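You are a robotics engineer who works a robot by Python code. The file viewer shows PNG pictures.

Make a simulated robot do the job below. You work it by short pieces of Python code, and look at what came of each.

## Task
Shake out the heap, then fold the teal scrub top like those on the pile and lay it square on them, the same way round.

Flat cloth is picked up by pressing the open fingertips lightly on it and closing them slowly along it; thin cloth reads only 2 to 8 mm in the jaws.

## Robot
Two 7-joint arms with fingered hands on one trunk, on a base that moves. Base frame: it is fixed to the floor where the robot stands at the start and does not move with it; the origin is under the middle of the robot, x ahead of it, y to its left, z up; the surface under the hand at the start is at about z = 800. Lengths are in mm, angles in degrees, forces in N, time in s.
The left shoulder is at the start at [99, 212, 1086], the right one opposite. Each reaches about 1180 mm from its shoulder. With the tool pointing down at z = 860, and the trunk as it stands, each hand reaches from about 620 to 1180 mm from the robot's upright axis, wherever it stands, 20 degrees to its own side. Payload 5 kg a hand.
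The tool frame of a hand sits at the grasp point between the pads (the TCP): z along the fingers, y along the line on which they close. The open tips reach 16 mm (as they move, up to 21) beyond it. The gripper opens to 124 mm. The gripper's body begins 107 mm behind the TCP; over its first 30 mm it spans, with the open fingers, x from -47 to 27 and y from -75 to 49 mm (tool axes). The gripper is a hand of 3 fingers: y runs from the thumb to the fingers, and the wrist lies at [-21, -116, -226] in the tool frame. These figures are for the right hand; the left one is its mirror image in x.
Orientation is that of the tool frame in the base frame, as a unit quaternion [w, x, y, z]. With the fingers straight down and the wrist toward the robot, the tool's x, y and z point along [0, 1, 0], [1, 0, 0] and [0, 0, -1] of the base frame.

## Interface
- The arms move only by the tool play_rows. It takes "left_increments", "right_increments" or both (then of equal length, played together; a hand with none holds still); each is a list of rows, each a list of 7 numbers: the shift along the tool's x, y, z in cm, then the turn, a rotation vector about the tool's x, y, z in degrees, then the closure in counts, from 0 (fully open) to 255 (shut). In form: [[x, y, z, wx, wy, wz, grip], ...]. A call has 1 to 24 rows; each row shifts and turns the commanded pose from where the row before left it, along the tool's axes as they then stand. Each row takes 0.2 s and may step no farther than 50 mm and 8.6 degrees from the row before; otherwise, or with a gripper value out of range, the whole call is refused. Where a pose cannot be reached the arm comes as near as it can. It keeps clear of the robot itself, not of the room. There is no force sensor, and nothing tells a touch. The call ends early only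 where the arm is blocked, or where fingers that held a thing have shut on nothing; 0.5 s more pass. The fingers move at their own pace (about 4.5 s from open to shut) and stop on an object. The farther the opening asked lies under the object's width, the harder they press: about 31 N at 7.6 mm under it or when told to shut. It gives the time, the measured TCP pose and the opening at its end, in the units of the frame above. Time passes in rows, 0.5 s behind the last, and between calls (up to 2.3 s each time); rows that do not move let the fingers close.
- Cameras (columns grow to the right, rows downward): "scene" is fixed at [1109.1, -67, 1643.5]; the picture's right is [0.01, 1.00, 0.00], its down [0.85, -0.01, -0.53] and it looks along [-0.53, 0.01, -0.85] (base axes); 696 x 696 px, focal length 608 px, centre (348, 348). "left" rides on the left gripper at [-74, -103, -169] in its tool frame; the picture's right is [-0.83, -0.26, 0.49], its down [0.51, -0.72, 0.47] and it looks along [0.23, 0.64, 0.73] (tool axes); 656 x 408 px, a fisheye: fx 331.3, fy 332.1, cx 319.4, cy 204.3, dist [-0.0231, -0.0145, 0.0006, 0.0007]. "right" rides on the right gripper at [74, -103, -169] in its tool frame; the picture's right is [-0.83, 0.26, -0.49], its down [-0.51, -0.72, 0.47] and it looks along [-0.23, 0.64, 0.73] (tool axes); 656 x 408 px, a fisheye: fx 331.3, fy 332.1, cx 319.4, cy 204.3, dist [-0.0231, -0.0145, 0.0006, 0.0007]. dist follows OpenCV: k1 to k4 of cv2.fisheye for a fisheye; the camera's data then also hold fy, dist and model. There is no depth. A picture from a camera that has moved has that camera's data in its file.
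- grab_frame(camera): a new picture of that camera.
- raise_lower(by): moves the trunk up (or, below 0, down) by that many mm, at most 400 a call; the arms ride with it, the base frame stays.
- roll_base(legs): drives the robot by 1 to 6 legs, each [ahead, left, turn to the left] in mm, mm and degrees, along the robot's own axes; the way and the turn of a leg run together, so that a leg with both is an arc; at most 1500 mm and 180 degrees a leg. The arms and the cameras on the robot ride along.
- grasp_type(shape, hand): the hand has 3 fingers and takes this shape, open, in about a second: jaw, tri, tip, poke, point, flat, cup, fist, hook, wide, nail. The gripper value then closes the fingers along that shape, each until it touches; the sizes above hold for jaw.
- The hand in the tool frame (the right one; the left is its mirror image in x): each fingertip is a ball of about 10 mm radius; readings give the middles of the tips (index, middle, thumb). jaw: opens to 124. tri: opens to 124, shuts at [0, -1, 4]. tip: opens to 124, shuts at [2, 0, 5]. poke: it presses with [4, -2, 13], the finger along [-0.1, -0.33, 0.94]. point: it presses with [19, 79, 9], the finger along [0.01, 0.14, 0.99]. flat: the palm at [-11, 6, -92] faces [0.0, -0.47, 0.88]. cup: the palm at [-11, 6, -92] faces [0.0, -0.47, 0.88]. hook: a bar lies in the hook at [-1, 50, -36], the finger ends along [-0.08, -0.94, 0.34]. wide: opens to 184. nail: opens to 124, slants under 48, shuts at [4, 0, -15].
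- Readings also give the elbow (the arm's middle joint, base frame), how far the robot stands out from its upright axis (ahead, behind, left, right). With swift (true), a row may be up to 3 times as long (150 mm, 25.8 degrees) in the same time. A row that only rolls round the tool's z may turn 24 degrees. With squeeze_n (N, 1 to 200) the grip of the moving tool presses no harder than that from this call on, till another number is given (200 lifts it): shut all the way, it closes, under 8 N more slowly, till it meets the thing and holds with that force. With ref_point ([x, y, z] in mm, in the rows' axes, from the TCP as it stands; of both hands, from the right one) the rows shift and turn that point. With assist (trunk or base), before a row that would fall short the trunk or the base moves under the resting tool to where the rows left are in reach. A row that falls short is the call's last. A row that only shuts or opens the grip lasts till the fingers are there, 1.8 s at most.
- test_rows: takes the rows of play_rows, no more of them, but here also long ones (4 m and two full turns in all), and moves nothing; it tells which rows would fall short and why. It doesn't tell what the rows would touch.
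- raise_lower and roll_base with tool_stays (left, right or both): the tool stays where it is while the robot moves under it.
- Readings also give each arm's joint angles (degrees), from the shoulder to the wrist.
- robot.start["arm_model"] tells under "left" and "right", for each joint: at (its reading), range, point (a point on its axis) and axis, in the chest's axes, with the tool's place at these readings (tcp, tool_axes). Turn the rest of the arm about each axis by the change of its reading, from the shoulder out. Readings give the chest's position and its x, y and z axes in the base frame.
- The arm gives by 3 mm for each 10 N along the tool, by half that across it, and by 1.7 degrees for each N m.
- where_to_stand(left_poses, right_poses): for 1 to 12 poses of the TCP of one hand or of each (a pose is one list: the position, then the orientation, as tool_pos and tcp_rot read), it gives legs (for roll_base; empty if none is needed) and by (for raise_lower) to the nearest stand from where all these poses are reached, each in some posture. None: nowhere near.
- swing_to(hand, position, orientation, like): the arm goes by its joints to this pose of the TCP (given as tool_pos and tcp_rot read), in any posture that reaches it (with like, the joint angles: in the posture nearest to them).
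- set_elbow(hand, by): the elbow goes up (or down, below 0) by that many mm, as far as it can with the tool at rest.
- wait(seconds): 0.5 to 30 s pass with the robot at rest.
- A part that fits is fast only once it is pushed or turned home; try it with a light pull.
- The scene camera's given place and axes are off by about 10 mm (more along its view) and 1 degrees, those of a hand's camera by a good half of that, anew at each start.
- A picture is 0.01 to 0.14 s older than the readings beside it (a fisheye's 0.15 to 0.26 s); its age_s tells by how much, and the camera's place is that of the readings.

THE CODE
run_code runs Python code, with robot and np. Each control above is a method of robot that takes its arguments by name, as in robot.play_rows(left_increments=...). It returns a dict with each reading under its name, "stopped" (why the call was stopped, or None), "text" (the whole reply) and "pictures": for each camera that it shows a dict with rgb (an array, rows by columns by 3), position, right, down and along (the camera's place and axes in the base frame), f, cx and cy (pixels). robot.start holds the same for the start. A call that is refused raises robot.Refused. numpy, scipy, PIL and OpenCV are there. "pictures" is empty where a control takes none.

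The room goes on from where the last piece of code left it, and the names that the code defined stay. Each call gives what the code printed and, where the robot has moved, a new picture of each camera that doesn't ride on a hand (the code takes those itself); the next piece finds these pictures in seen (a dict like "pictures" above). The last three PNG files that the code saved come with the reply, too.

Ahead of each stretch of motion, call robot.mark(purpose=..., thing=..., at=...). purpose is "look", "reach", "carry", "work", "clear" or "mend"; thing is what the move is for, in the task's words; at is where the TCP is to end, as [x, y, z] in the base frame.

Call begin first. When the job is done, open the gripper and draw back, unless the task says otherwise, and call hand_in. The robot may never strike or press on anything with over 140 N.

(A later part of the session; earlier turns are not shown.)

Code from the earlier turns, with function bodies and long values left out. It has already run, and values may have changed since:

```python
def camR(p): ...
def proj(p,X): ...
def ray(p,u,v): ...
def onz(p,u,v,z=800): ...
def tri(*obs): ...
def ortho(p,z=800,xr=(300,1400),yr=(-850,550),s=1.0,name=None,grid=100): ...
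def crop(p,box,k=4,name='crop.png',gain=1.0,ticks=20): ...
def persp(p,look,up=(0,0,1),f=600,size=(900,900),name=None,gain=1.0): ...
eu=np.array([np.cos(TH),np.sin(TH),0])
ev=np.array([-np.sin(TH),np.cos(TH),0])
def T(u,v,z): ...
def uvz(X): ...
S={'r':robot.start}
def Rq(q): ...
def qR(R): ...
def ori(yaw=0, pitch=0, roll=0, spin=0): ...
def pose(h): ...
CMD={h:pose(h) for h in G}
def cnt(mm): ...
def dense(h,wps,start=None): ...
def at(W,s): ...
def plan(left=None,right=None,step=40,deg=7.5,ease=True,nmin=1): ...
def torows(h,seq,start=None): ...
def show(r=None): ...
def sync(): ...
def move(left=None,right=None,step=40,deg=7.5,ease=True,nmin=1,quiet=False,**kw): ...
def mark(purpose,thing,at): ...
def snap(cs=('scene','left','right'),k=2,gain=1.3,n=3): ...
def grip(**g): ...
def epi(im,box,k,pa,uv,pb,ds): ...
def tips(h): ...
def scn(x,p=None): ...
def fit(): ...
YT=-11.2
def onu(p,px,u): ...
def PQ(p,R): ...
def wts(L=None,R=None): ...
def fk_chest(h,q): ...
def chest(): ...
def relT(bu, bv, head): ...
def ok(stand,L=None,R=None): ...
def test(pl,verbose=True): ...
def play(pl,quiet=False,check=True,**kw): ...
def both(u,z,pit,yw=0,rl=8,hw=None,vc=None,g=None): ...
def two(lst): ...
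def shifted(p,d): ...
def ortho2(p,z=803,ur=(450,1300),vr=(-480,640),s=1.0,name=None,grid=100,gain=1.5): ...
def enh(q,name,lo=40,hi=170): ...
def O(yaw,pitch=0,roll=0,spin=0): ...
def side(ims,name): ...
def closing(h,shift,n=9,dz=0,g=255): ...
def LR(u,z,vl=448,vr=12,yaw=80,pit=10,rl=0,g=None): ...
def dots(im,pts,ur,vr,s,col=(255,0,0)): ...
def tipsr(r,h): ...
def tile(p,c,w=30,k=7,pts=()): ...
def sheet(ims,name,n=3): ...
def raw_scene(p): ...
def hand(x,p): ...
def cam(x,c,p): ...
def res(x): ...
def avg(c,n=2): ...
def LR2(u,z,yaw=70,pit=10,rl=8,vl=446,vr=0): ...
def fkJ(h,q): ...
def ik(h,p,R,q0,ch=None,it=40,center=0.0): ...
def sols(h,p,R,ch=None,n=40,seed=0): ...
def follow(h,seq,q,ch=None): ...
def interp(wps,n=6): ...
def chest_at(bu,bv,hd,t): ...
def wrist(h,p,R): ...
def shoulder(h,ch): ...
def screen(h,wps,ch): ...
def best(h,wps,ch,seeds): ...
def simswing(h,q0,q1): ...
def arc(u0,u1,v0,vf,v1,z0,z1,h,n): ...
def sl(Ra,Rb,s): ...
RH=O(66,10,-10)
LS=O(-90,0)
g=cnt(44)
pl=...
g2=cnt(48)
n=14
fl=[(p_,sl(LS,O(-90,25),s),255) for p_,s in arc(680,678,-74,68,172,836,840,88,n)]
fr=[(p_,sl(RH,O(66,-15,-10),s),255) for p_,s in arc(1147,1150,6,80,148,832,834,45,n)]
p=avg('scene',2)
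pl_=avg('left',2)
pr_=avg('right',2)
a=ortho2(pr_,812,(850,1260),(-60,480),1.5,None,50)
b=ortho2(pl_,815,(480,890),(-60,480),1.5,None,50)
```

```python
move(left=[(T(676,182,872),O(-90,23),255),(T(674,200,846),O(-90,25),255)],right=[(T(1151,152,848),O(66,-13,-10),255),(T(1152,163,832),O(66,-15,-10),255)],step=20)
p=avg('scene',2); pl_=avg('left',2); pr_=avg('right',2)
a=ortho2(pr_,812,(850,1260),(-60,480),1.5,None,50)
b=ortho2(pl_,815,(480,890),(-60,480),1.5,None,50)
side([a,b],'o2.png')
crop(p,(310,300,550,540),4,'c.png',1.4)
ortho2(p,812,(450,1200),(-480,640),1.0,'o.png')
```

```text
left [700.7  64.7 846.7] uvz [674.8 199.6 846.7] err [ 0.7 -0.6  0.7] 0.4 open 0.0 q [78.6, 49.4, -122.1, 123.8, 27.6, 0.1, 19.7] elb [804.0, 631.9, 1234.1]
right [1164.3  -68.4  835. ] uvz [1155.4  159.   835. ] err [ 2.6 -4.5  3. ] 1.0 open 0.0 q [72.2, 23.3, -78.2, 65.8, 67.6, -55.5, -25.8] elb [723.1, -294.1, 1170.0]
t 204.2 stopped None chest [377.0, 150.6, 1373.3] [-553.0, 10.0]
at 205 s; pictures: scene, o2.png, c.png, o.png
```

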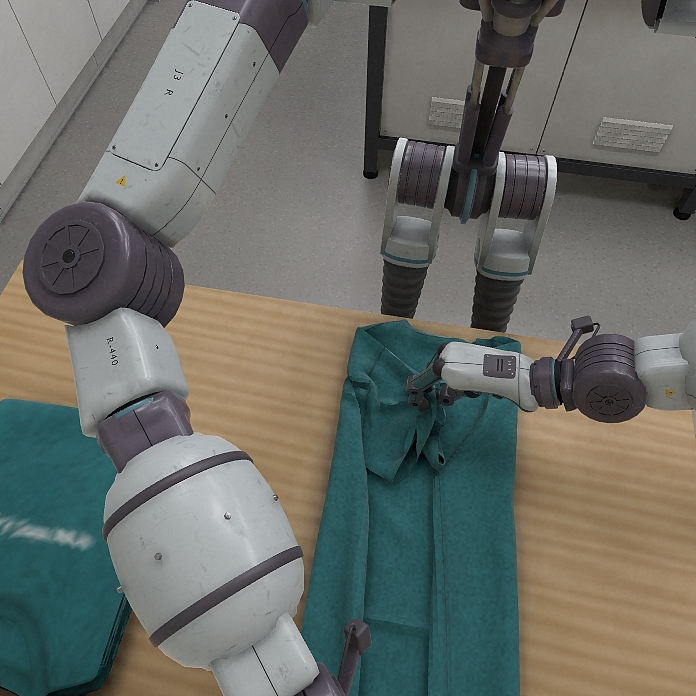

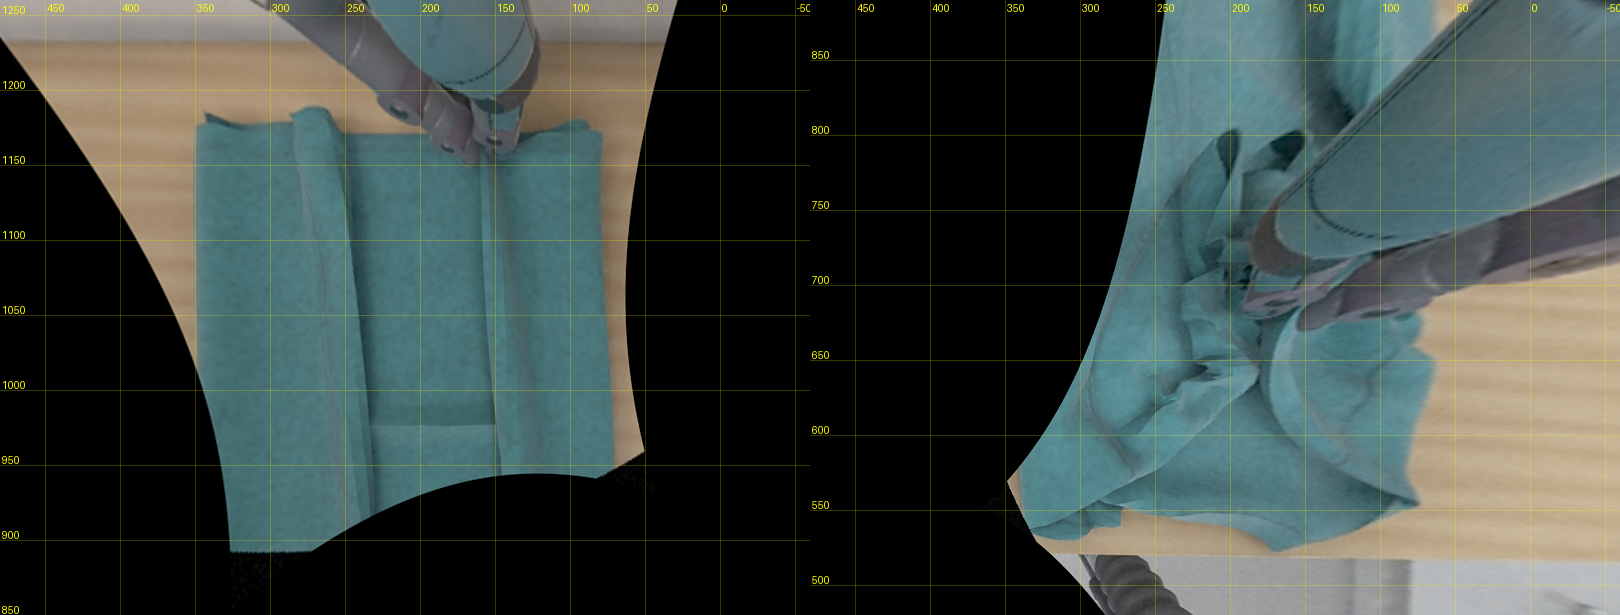

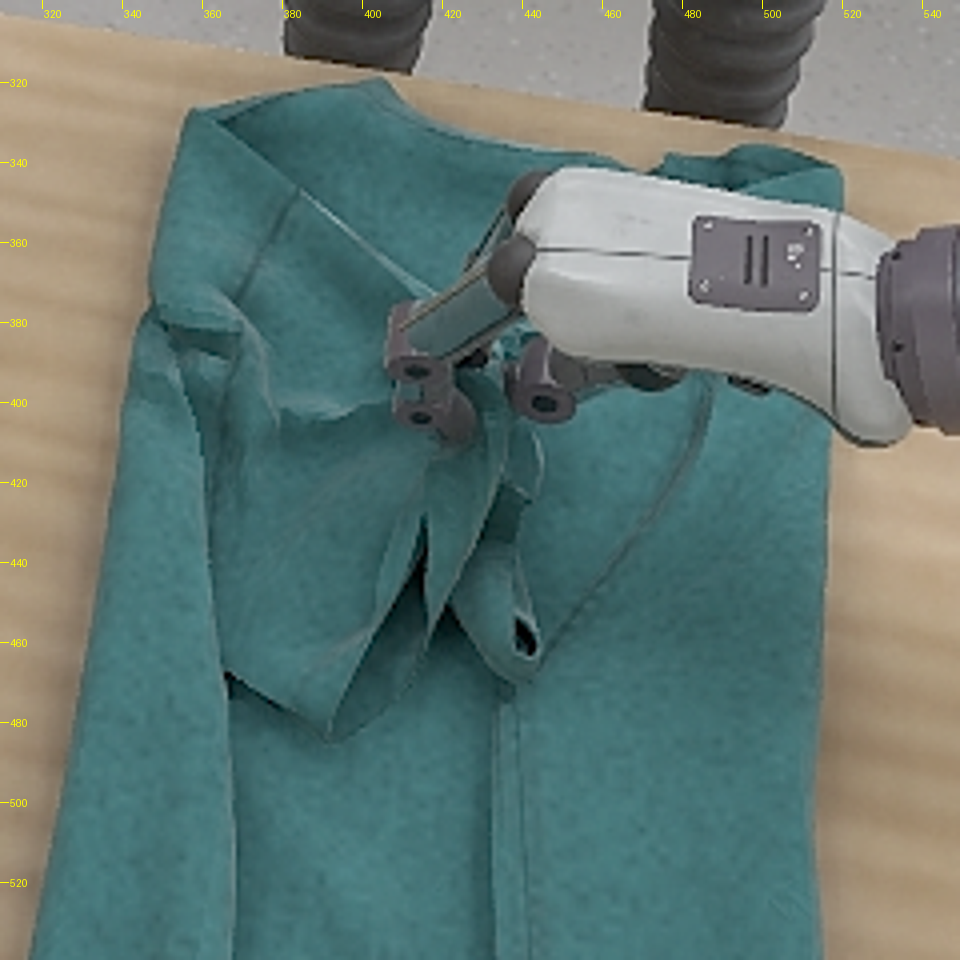

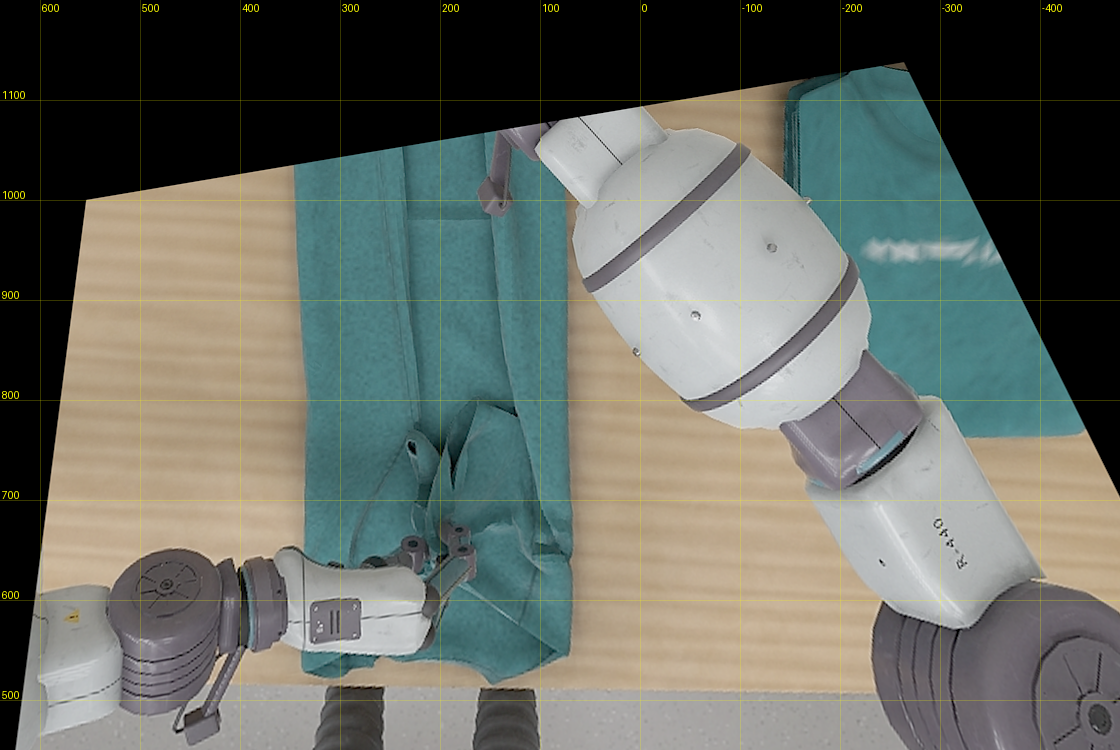

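```python
mark('clear','teal scrub top: let go of the right flap',T(680,270,940))
RL=CMD['left'][1]; RR=CMD['right'][1]; g=cnt(34)
play({'left':[(T(674,204,842),RL,255),(T(674,204,842),RL,g)],'right':[(T(1152,164,829),RR,255),(T(1152,164,829),RR,g)]},quiet=True)
move(left=[(T(674,220,868),RL,g),(T(690,275,940),O(-88,15),g)],right=[(T(1150,175,858),RR,g),(T(1120,160,935),O(66,-5,-5),g)],step=30)
p=avg('scene',2); pl_=avg('left',2); pr_=avg('right',2)
a=ortho2(pr_,812,(850,1260),(-60,480),1.5,None,50)
b=ortho2(pl_,815,(480,890),(-60,480),1.5,None,50)
side([a,b],'o2.png')
crop(pl_,(0,0,656,408),1.5,'l.png',1.3,0)
ortho2(p,812,(450,1200),(-480,640),1.0,'o.png')
```

```text
left [731.3 135.2 939.5] uvz [691.1 274.7 939.5] err [ 1.  -0.5 -0.5] 0.2 open 35.9 q [109.3, 52.2, -142.7, 134.8, 34.5, -3.4, 25.8] elb [812.6, 651.9, 1395.0]
right [1130.9  -65.5  936.8] uvz [1122.1  155.4  936.8] err [ 1.2 -4.9  1.8] 0.9 open 33.2 q [73.0, 32.5, -72.2, 80.3, 76.1, -57.0, -24.8] elb [686.0, -359.0, 1192.2]
t 208.0 stopped None chest [377.5, 150.4, 1373.3] [-553.0, 10.0]
at 208 s; pictures: scene, o2.png, l.png, o.png
```

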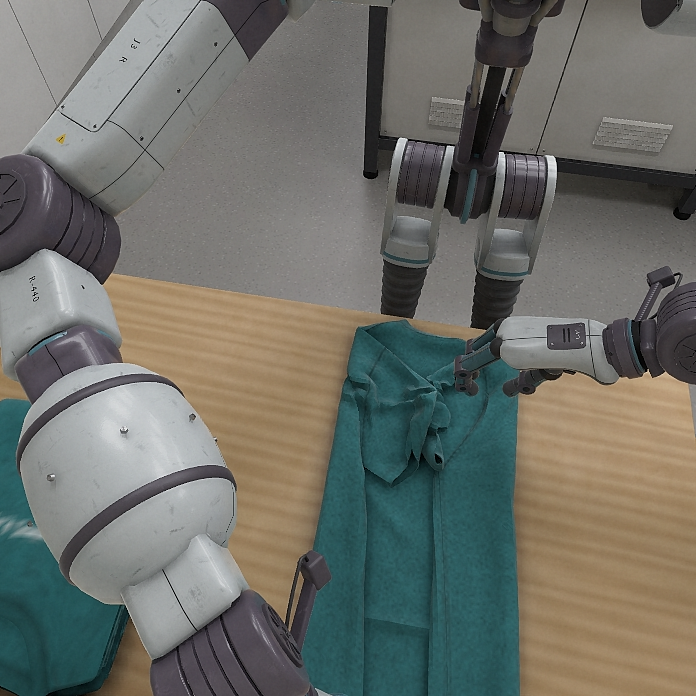

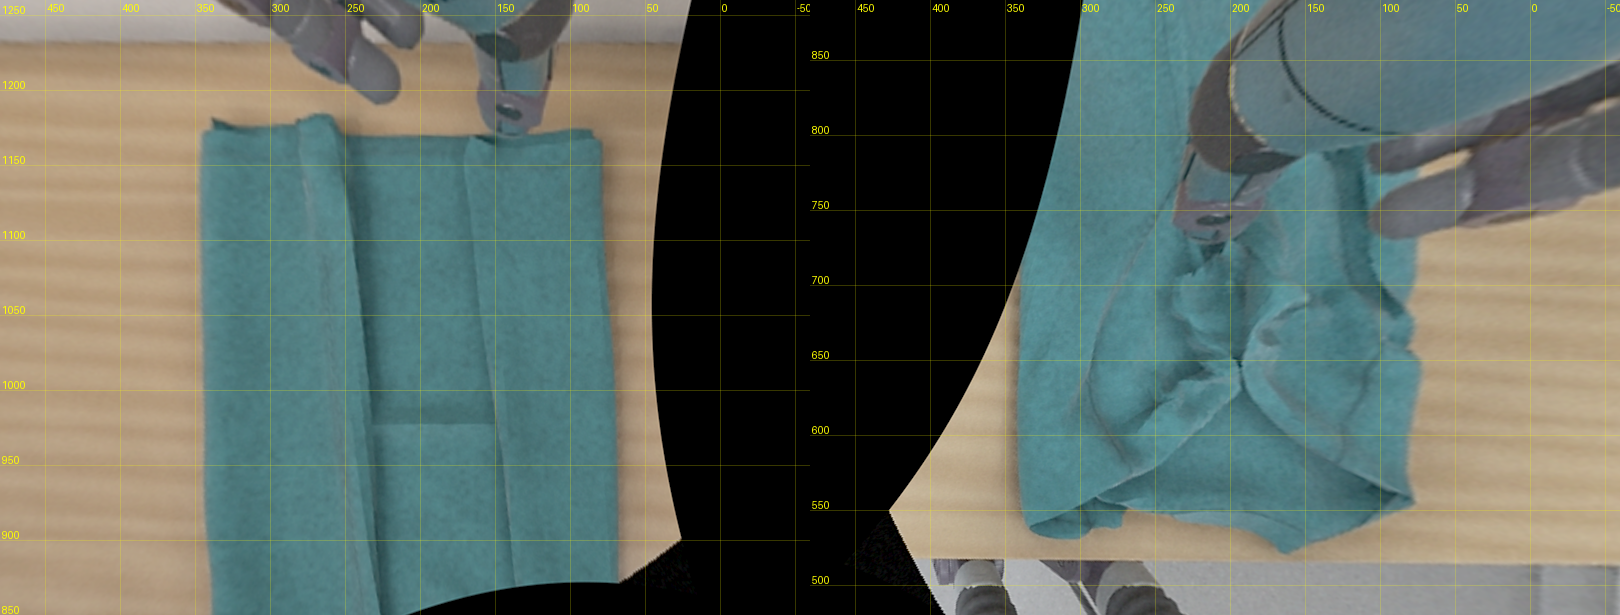

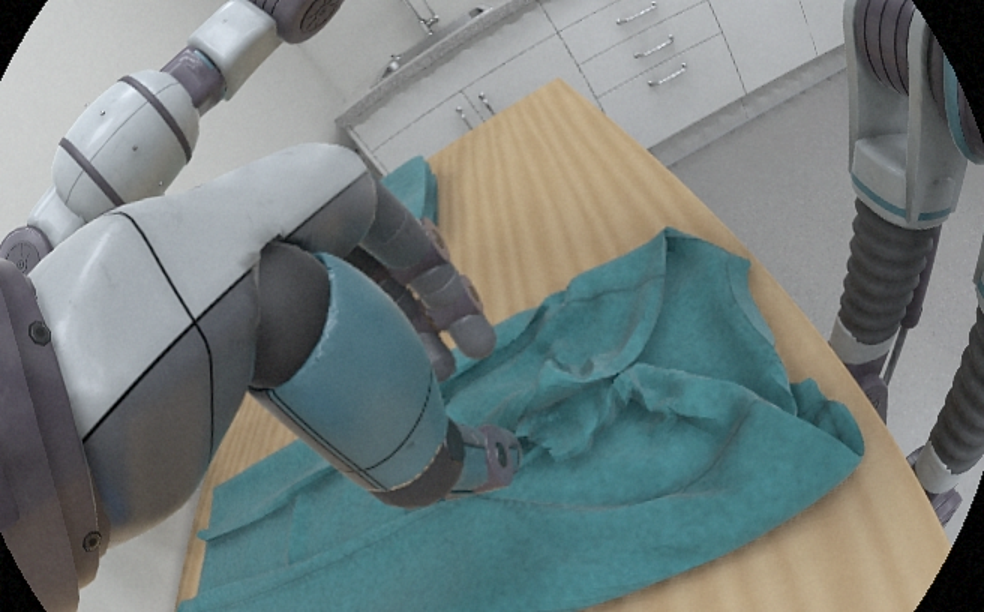

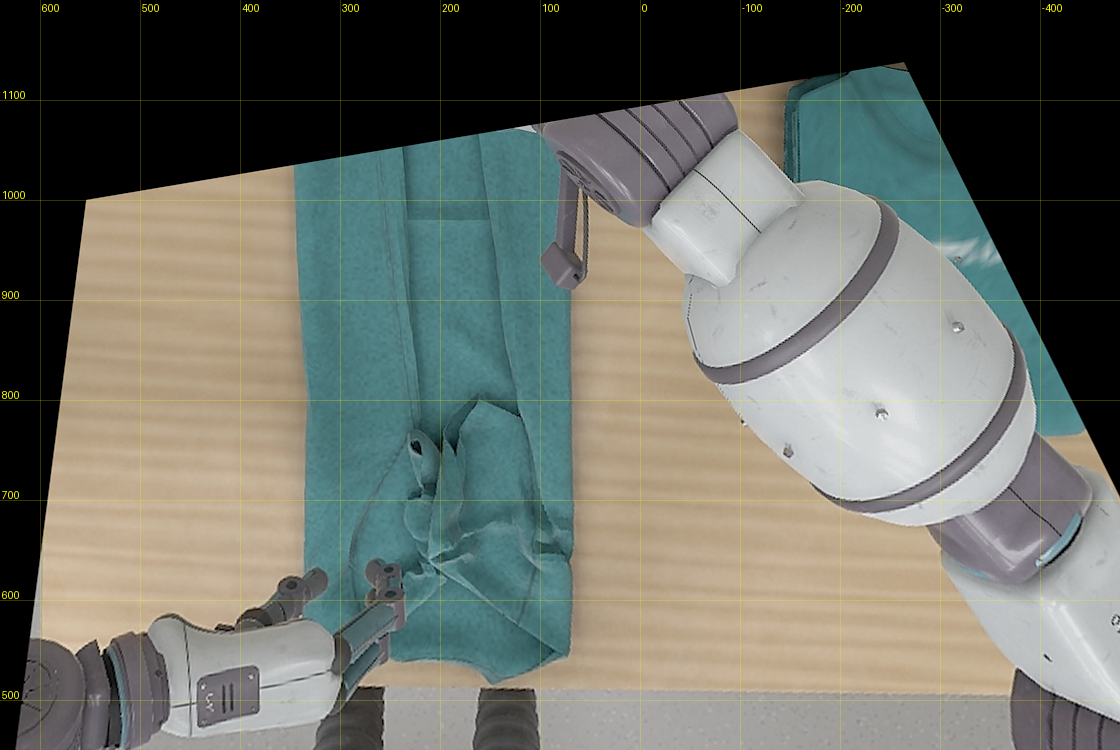

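```python
crop(p,(440,300,600,420),7,'c.png',1.5,10)
Pp,Rr=pose('left')
def ontool(pic,px,x):
    o,d=pic['position'] if False else None,None
for yw in (10,15,20):
  for pit in (0,):
    pl=plan(left=[(T(1100,312,930),O(-30,0),cnt(44)),(T(1166,312,860),O(-yw,pit),cnt(44)),(T(1166,312,815),O(-yw,pit),cnt(44))],
        right=[(T(1140,120,915),O(30,0),cnt(44)),(T(1157,112,860),O(yw,pit),cnt(44)),(T(1157,112,815),O(yw,pit),cnt(44))])
    print(yw,pit,test(pl))
```

```text
every row is in reach
10 0 True
every row is in reach
15 0 True
every row is in reach
20 0 True
at 208 s; pictures: scene, c.png
```

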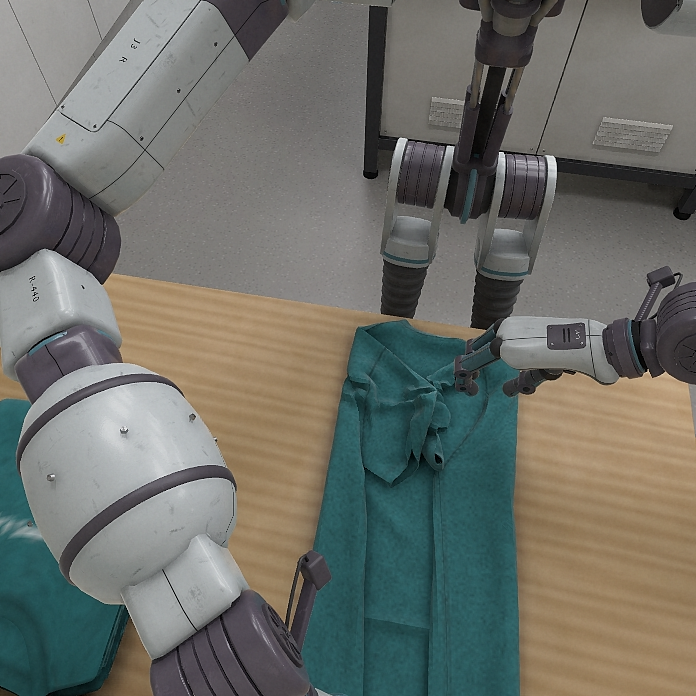

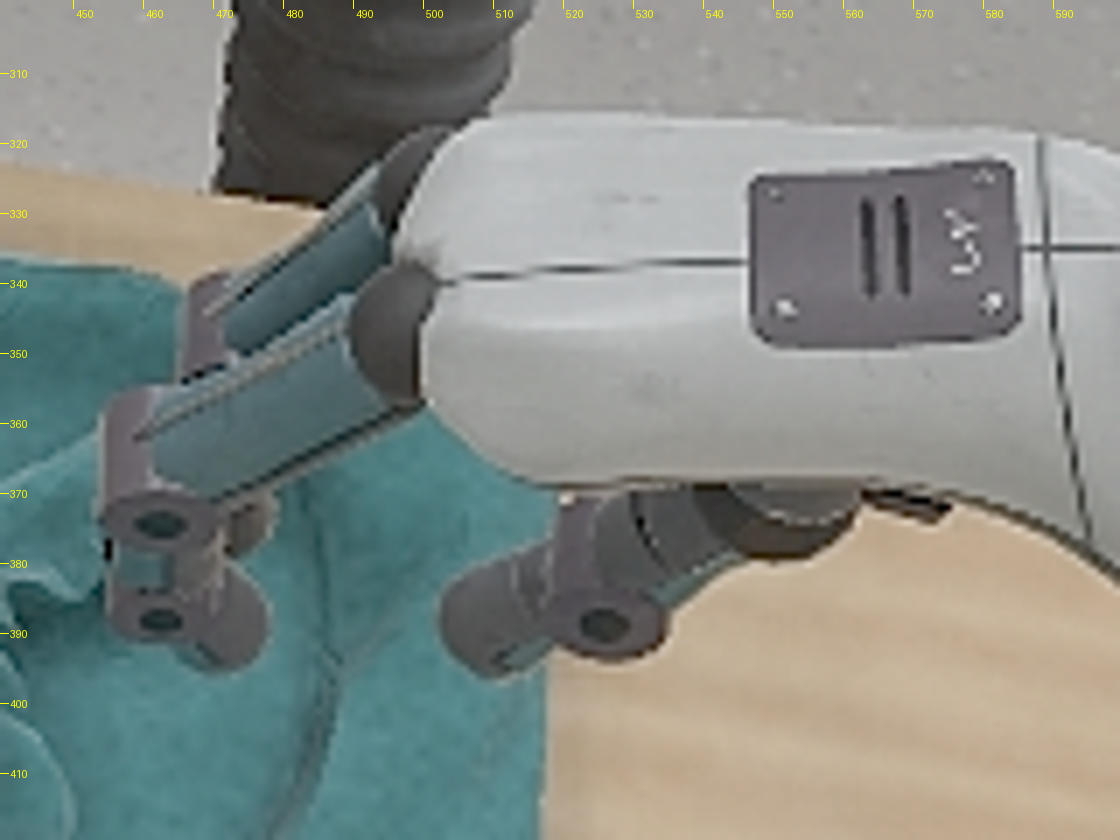

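```python
def ontool(pic,u,v,x,h='left'):
    Pp,Rr=pose(h); o=Rr.inv().apply(np.asarray(pic['position'])-Pp); d=Rr.inv().apply(ray(pic,u,v))
    return (o+d*(x-o[0])/d[0]).round(1)
print(S['r']['left_fingertips'])
print('tip',ontool(p,470,388.5,16),'dip',ontool(p,462,388,26),'pip',ontool(p,462,374,27),'mcp',ontool(p,496,347,16),'thumb tip',ontool(p,509.5,388.5,0),'thumb j',ontool(p,525.5,388.5,11))
```

```text
[[-8.2, 26.9, 4.1], [14.9, 27.3, 5.1], [0.9, -28.0, 4.2]]
tip [16.  33.6 -3.1] dip [ 26.   50.2 -15.9] pip [ 27.   65.2 -49.2] mcp [  16.    48.9 -105.8] thumb tip [  0.  -23.3  -1.6] thumb j [ 11.  -31.4 -28.4]
at 208 s; pictures: none, as the robot has not moved
```

```python
g=cnt(37); HL=O(-12,0); HR=O(12,0)
mark('reach','teal scrub top: both hem corners',T(1157,314,858))
pl=plan(left=[(T(900,345,950),O(-55,8),g),(T(1110,322,915),O(-20,2),g),(T(1157,314,858),HL,g)],
        right=[(T(1115,125,935),O(45,0,-2),g),(T(1135,114,910),O(20,0),g),(T(1153,112,858),HR,g)],step=45)
play(pl)
pl_=avg('left',2); pr_=avg('right',2)
a=ortho2(pl_,808,(1000,1270),(30,400),2.2,None,50)
b=ortho2(pr_,808,(1000,1270),(30,400),2.2,None,50)
side([a,b],'o2.png')
crop(pl_,(0,0,656,408),1.5,'l.png',1.3,0);crop(pr_,(0,0,656,408),1.5,'r.png',1.3,0)
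print([uvz(t) for t in tips('left')],[uvz(t) for t in tips('right')])
```

```text
left [1196.5   83.1  859.8] uvz [1157.6  313.9  859.8] err [ 0.5 -0.2  1.8] 0.1 open 37.2 q [91.5, 30.1, -113.9, 80.5, 48.5, -38.5, 66.6] elb [895.0, 479.1, 1296.9]
right [1153.8 -118.2  860.6] uvz [1154.8  108.2  860.6] err [ 1.  -4.1  2.6] 1.0 open 35.5 q [63.1, 32.8, -68.4, 81.9, 37.0, -55.1, 41.2] elb [650.1, -355.0, 1133.0]
t 211.4 stopped None chest [376.5, 150.6, 1373.5] [-553.0, 10.0]
[array([1182.9,  300. ,  855.2]), array([1187.8,  322.7,  855.4]), array([1129.7,  319.1,  856.1])] [array([1180.4,  123.1,  856.8]), array([1185.9,   98.1,  855.6]), array([1126.1,  101.9,  856.3])]
at 211 s; pictures: scene, o2.png, l.png, r.png
```

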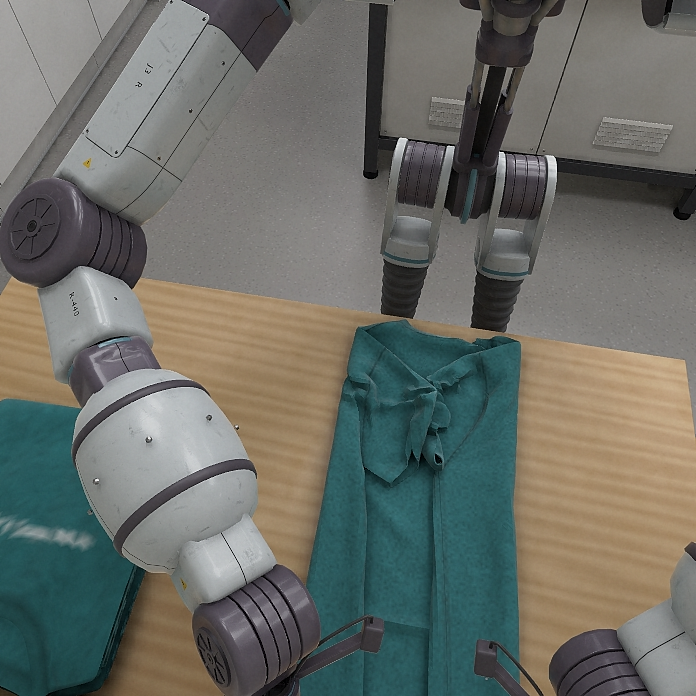

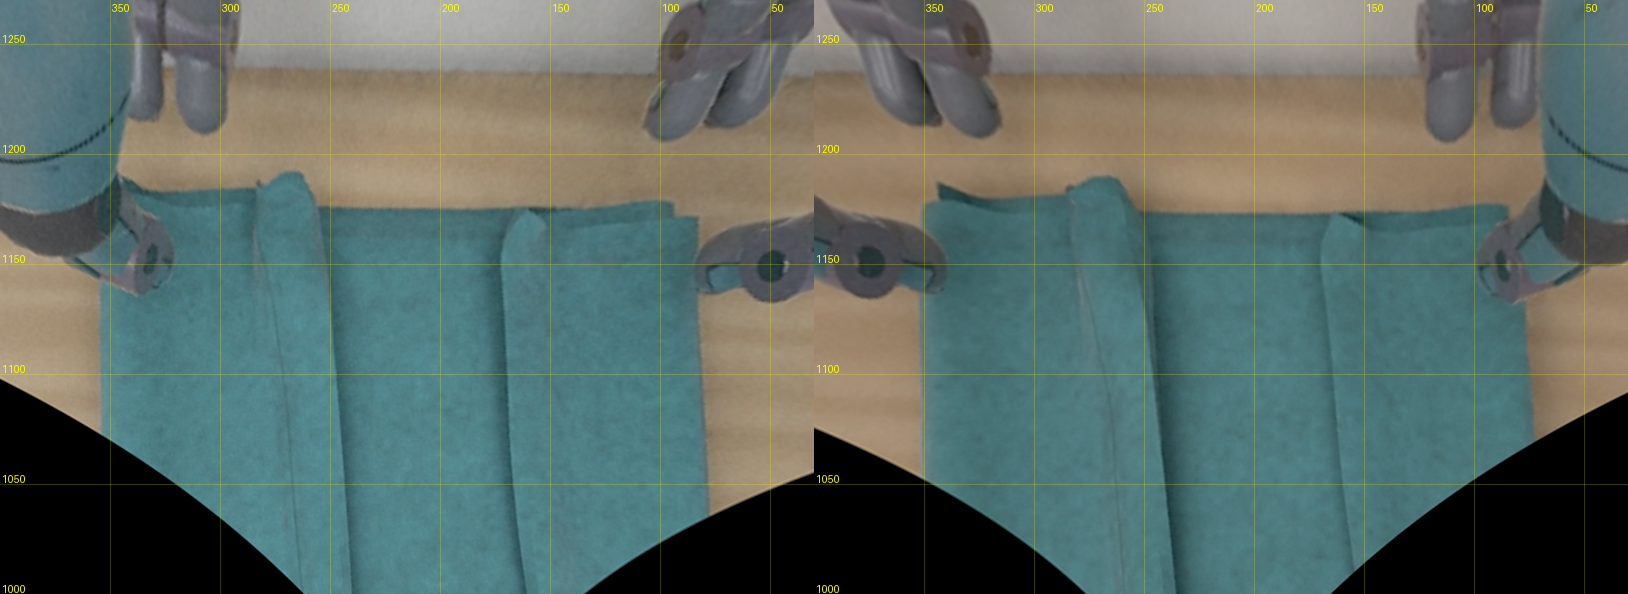

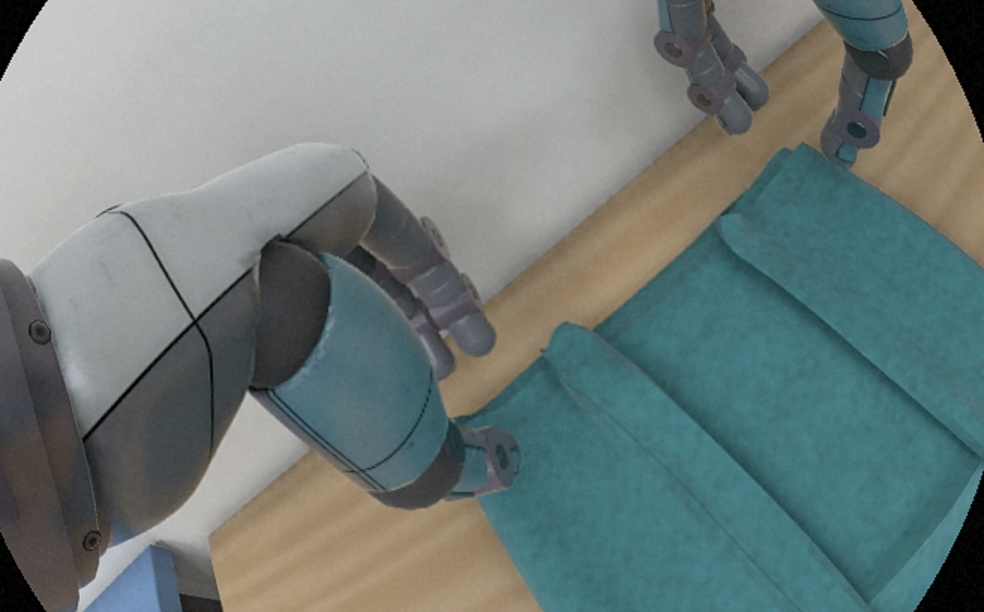

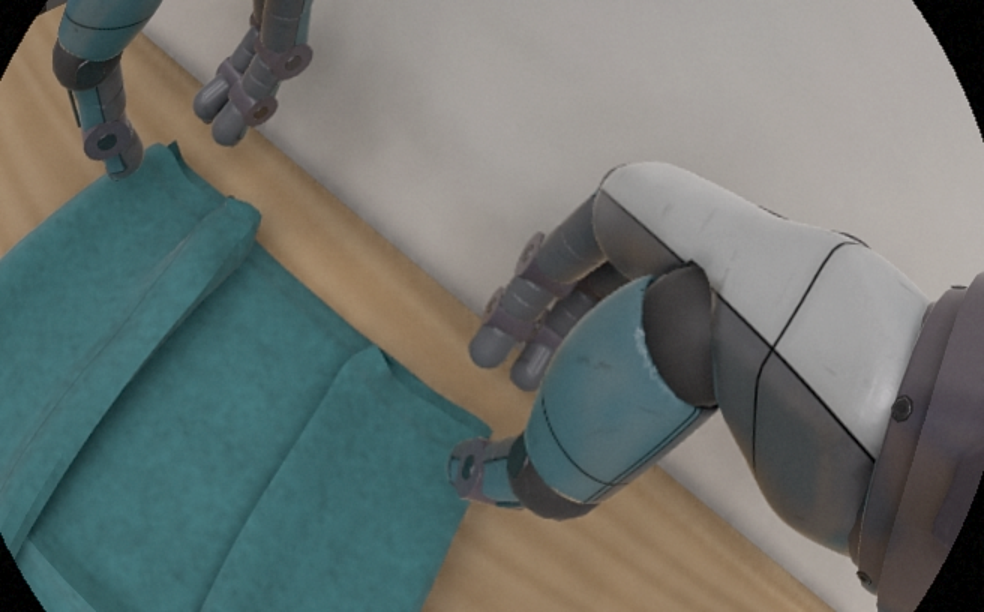

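```python
mark('reach','teal scrub top: both hem corners',T(1161,314,816))
move(left=[(T(1161,314,836),HL,g),(T(1161,314,816),HL,g)],right=[(T(1156,118,836),HR,g),(T(1156,118,816),HR,g)],step=18)
print([uvz(t) for t in tips('left')],[uvz(t) for t in tips('right')])
pl_=avg('left',2); pr_=avg('right',2)
crop(pl_,(0,0,656,408),1.5,'l.png',1.3,0);crop(pr_,(0,0,656,408),1.5,'r.png',1.3,0)
```

```text
left [1200.4   82.4  819.6] uvz [1161.5  314.   819.6] err [ 0.5 -0.1  3.6] 0.1 open 37.6 q [88.1, 28.0, -114.4, 75.7, 47.0, -35.6, 67.0] elb [894.1, 463.1, 1273.1]
right [1158.4 -112.8  821.3] uvz [1158.2  114.3  821.3] err [ 1.5 -4.   5.3] 0.9 open 35.9 q [61.4, 30.5, -69.1, 77.2, 35.5, -51.7, 40.8] elb [652.8, -337.9, 1118.0]
t 212.7 stopped None chest [374.8, 151.4, 1374.0] [-553.0, 10.0]
[array([1186.9,  300.1,  814.9]), array([1191.7,  322.8,  815.2]), array([1134.5,  319.8,  816.8])] [array([1183.8,  129.3,  817.5]), array([1189.3,  104.3,  816.3]), array([1131.4,  109.1,  818.2])]
at 213 s; pictures: scene, l.png, r.png
```

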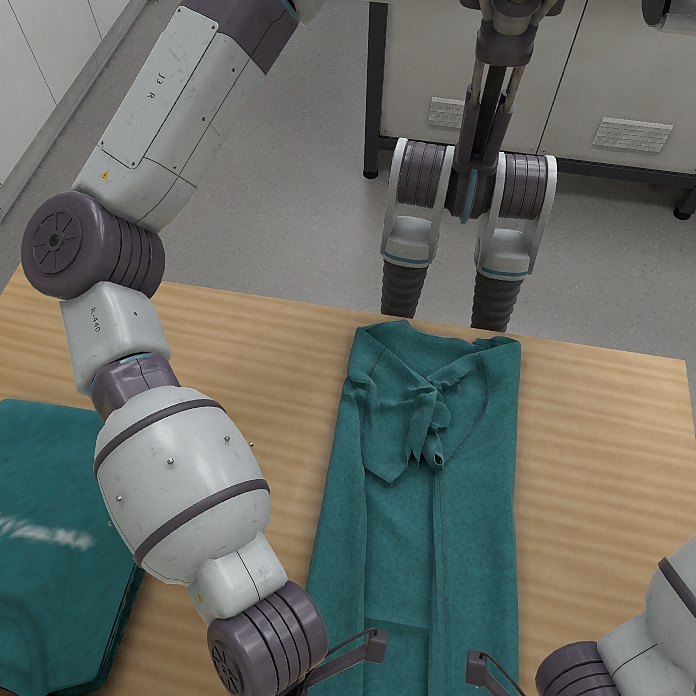

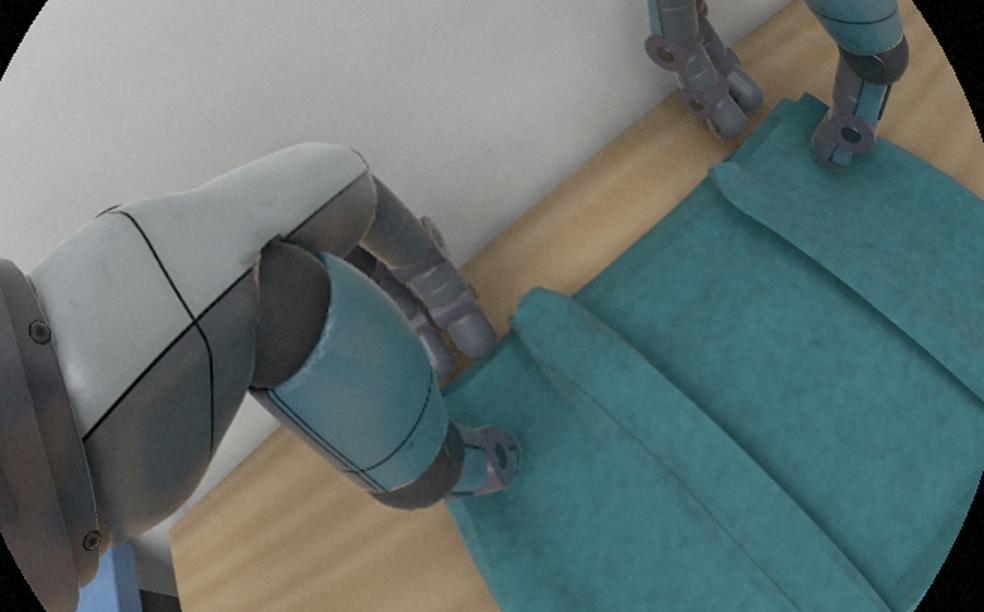

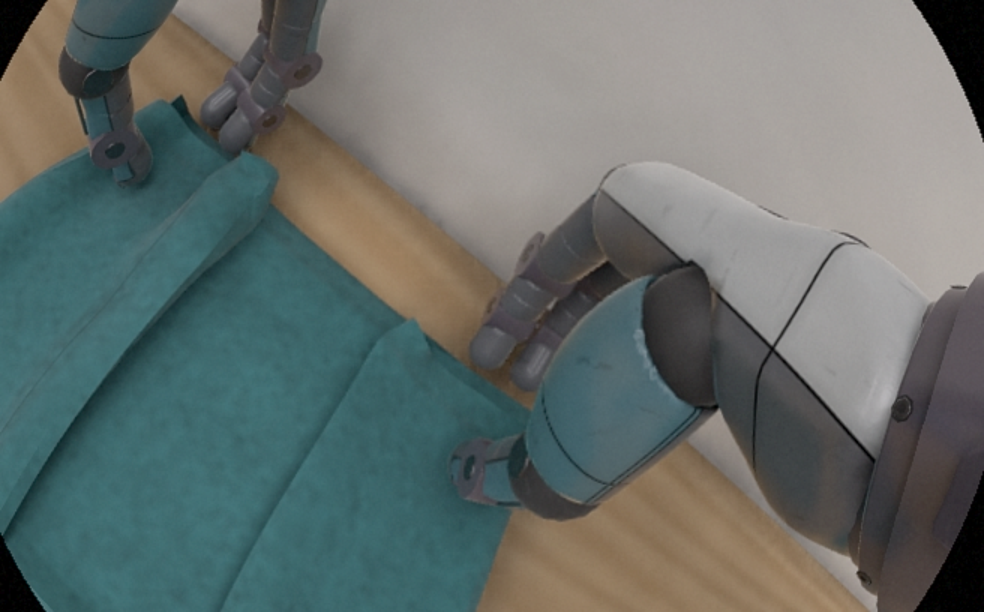

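```python
play({'left':closing('left',-eu*10,8,0),'right':closing('right',-eu*10,8,0)})
mark('work','teal scrub top: fold the hem up to the shoulders',T(1135,314,875))
move(left=[(T(1148,314,842),HL,255),(T(1135,314,875),HL,255)],right=[(T(1143,118,842),HR,255),(T(1130,118,875),HR,255)],step=18)
pl_=avg('left',2); pr_=avg('right',2)
crop(pl_,(0,0,656,408),1.5,'l.png',1.3,0);crop(pr_,(0,0,656,408),1.5,'r.png',1.3,0)
```

```text
left [1190.3   84.3  819.7] uvz [1151.3  313.9  819.7] err [ 0.2 -0.2  3.7] 0.1 open 0.0 q [88.0, 29.0, -113.9, 77.9, 45.2, -36.7, 68.4] elb [892.0, 471.9, 1272.0]
right [1149.3 -110.1  820.9] uvz [1148.8  115.2  820.9] err [ 2.2 -3.3  4.9] 0.9 open 0.0 q [60.8, 31.2, -68.9, 79.1, 34.6, -52.4, 41.8] elb [648.0, -342.0, 1115.0]
t 215.1 stopped None chest [375.0, 151.3, 1373.7] [-553.0, 10.0]
left [1174.7   87.1  876.3] uvz [1135.4  313.6  876.3] err [ 0.3 -0.5  1.3] 0.1 open 0.0 q [92.8, 32.4, -113.8, 86.0, 46.4, -41.1, 69.2] elb [890.9, 498.2, 1308.1]
right [1132.2 -107.7  877. ] uvz [1131.6  114.3  877. ] err [ 0.8 -4.   2. ] 1.0 open 0.0 q [62.9, 34.8, -68.6, 87.5, 35.9, -58.0, 44.0] elb [640.0, -367.9, 1136.1]
t 217.6 stopped None chest [376.7, 150.6, 1373.4] [-553.0, 10.0]
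at 218 s; pictures: scene, l.png, r.png
```

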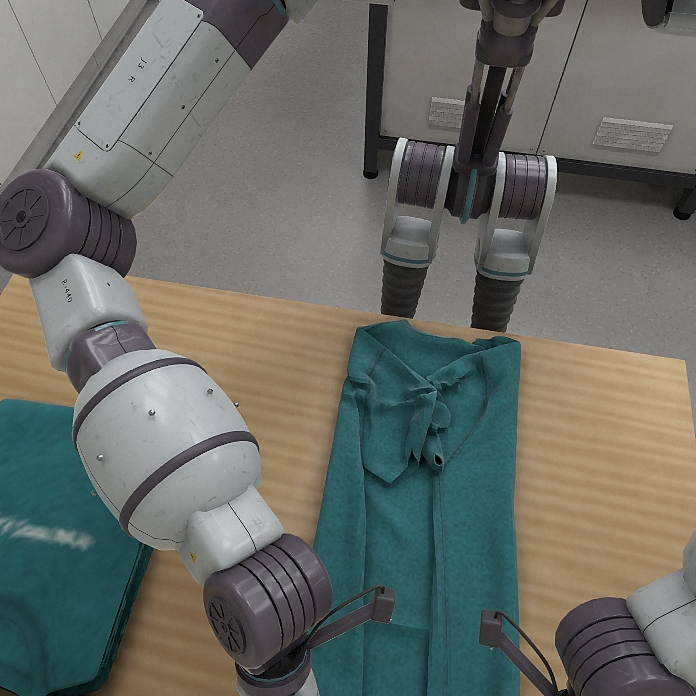

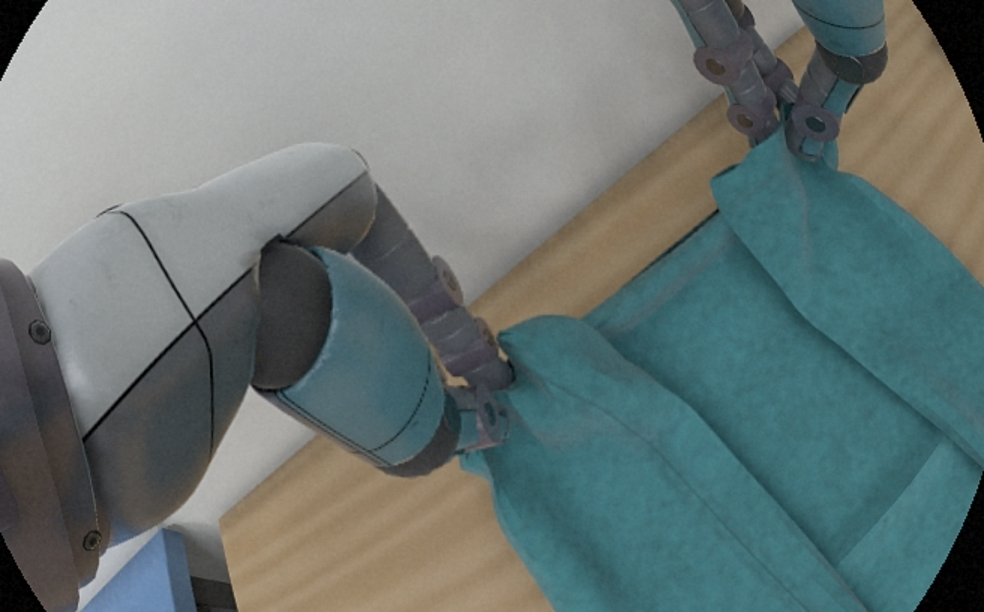

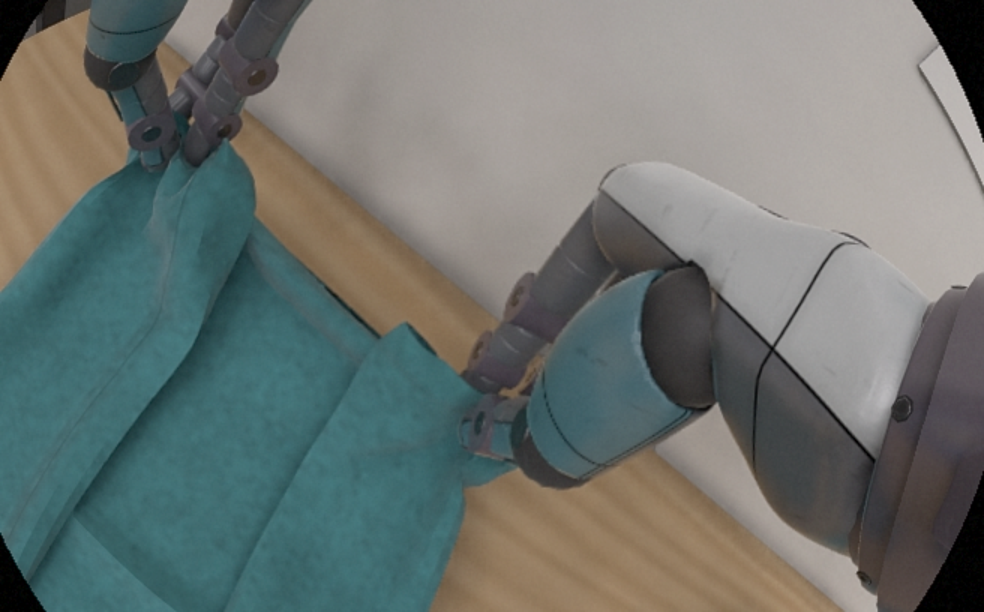

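```python
a=ortho2(pl_,808,(1000,1270),(30,400),2.2,None,50)
b=ortho2(pr_,808,(1000,1270),(30,400),2.2,None,50)
side([a,b],'o2.png')
print(S['r']['robot x, y, heading'], {k:v for k,v in S['r'].items() if 'stands' in k or 'out' in k})
for bu in (120,150,180,210,240):
  for pit in (0,-15,-25):
    print(bu,pit,ok((bu,210,YT),[(T(555,310,830),O(-12,pit)),(T(540,310,816),O(-12,0)),(T(600,310,1150),O(-12,0))],[(T(560,108,830),O(12,pit)),(T(550,108,816),O(12,0)),(T(600,108,1150),O(12,0))]))
```

```text
[384.9, 147.9, -11.3] {"left joints allow a turn about the tool's z of": [20.0, -150.0], "right joints allow a turn about the tool's z of": [170.0, -140.0], 'stands out': [840.0, 260.0, 530.0, 550.0]}
120 0 legs: [] by: 0.0
120 -15 legs: [] by: 0.0
120 -25 legs: [] by: 0.0
150 0 legs: [[-75.0, 0.0, 0.0]] by: 0.0
150 -15 legs: [[-75.0, 0.0, 0.0]] by: 0.0
150 -25 legs: [[-75.0, 0.0, 0.0]] by: 0.0
180 0 legs: [[-75.0, 0.0, 0.0]] by: 0.0
180 -15 legs: [[-75.0, 0.0, 0.0]] by: 0.0
180 -25 legs: [[-75.0, 0.0, 0.0]] by: 0.0
210 0 legs: [[-150.0, 0.0, 0.0]] by: 0.0
210 -15 legs: [[-150.0, 0.0, 0.0]] by: 0.0
210 -25 legs: [[-150.0, 0.0, 0.0]] by: 0.0
240 0 legs: [[-150.0, 0.0, 0.0]] by: 0.0
240 -15 legs: [[-150.0, 0.0, 0.0]] by: 0.0
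240 -25 legs: [[-150.0, 0.0, 0.0]] by: 0.0
at 218 s; pictures: scene, o2.png
```

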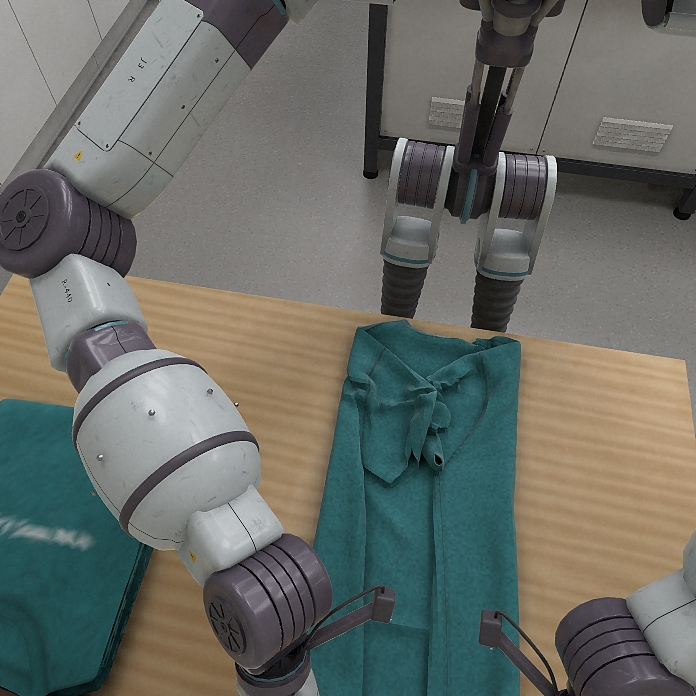

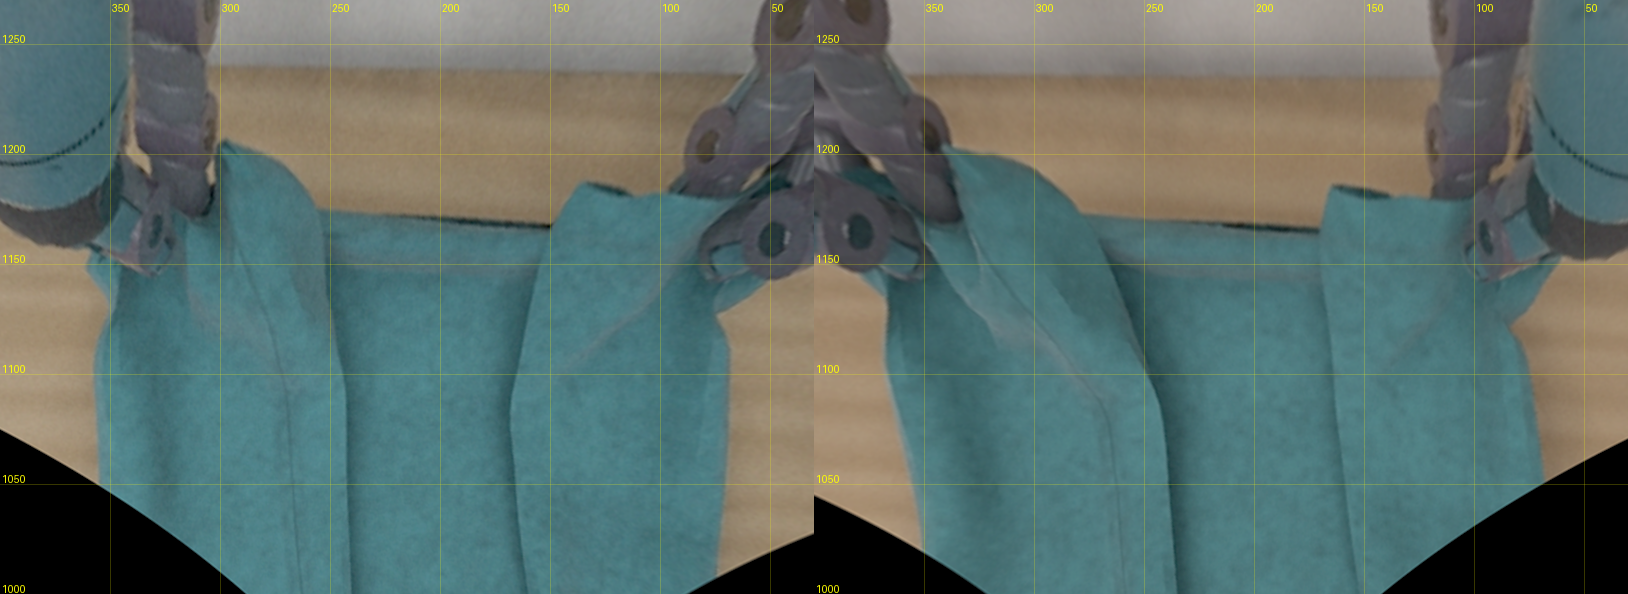

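```python
for bu in (60,90,110):
    print(bu,ok((bu,212,YT),[(T(555,306,830),O(-12,15)),(T(545,310,816),O(-12,8)),(T(620,310,1160),O(-12,0))],[(T(560,106,830),O(12,15)),(T(555,100,816),O(12,8)),(T(620,108,1160),O(12,0))]))
pl=plan(left=[(T(1090,313,950),O(-12,4),255),(T(1020,312,1000),O(-12,8),255)],right=[(T(1087,117,950),O(12,4),255),(T(1020,116,1000),O(12,8),255)],step=35)
print(test(pl))
```

```text
60 legs: [] by: 0.0
90 legs: [] by: 0.0
110 legs: [] by: 0.0
every row is in reach
True
at 218 s; pictures: scene
```

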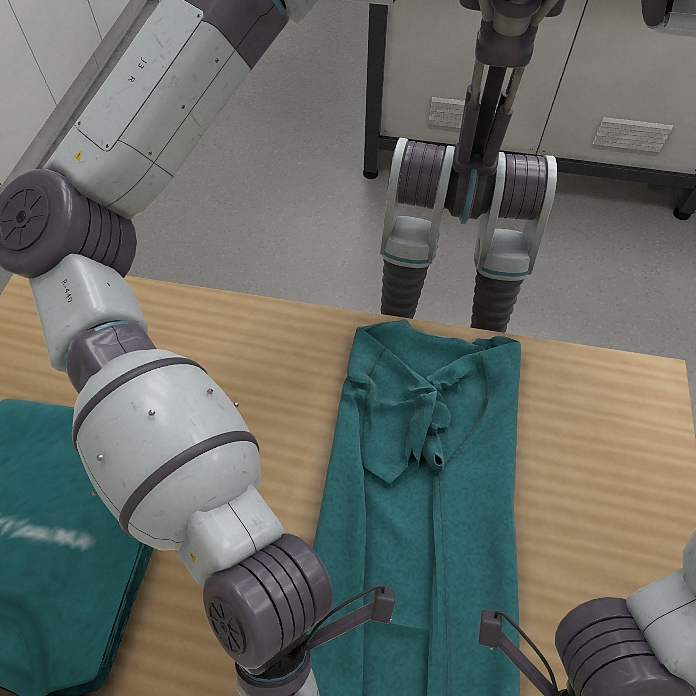

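```python
mark('work','teal scrub top: fold the hem up to the shoulders',T(765,308,1000))
play(pl,quiet=True)
r=robot.roll_base(legs=[[-255,-4,0]]); S['r']=r; sync(); show(); print(r['robot x, y, heading'])
p=avg('scene',2); pl_=avg('left',2); pr_=avg('right',2)
crop(pl_,(0,0,656,408),1.5,'l.png',1.3,0);crop(pr_,(0,0,656,408),1.5,'r.png',1.3,0)
ortho2(p,812,(450,1200),(-480,640),1.0,'o.png')
```

```text
left [ 813.1  150.8 1000.4] uvz [ 768.3  305.9 1000.4] err [0. 0. 0.] 0.0 open 0.0 q [98.9, 45.3, -110.6, 115.8, 32.5, -56.0, 82.7] elb [605.8, 639.0, 1353.9]
right [ 774.   -44.8 1001.3] uvz [ 768.   106.4 1001.3] err [0. 0. 0.] 0.0 open 0.0 q [61.3, 46.3, -64.5, 116.3, 29.3, -69.1, 55.9] elb [323.0, -388.8, 1163.8]
t 223.0 stopped None chest [129.1, 196.7, 1373.0] [-553.0, 11.0]
[132.2, 195.4, -11.4]
at 224 s; pictures: scene, l.png, r.png, o.png
```

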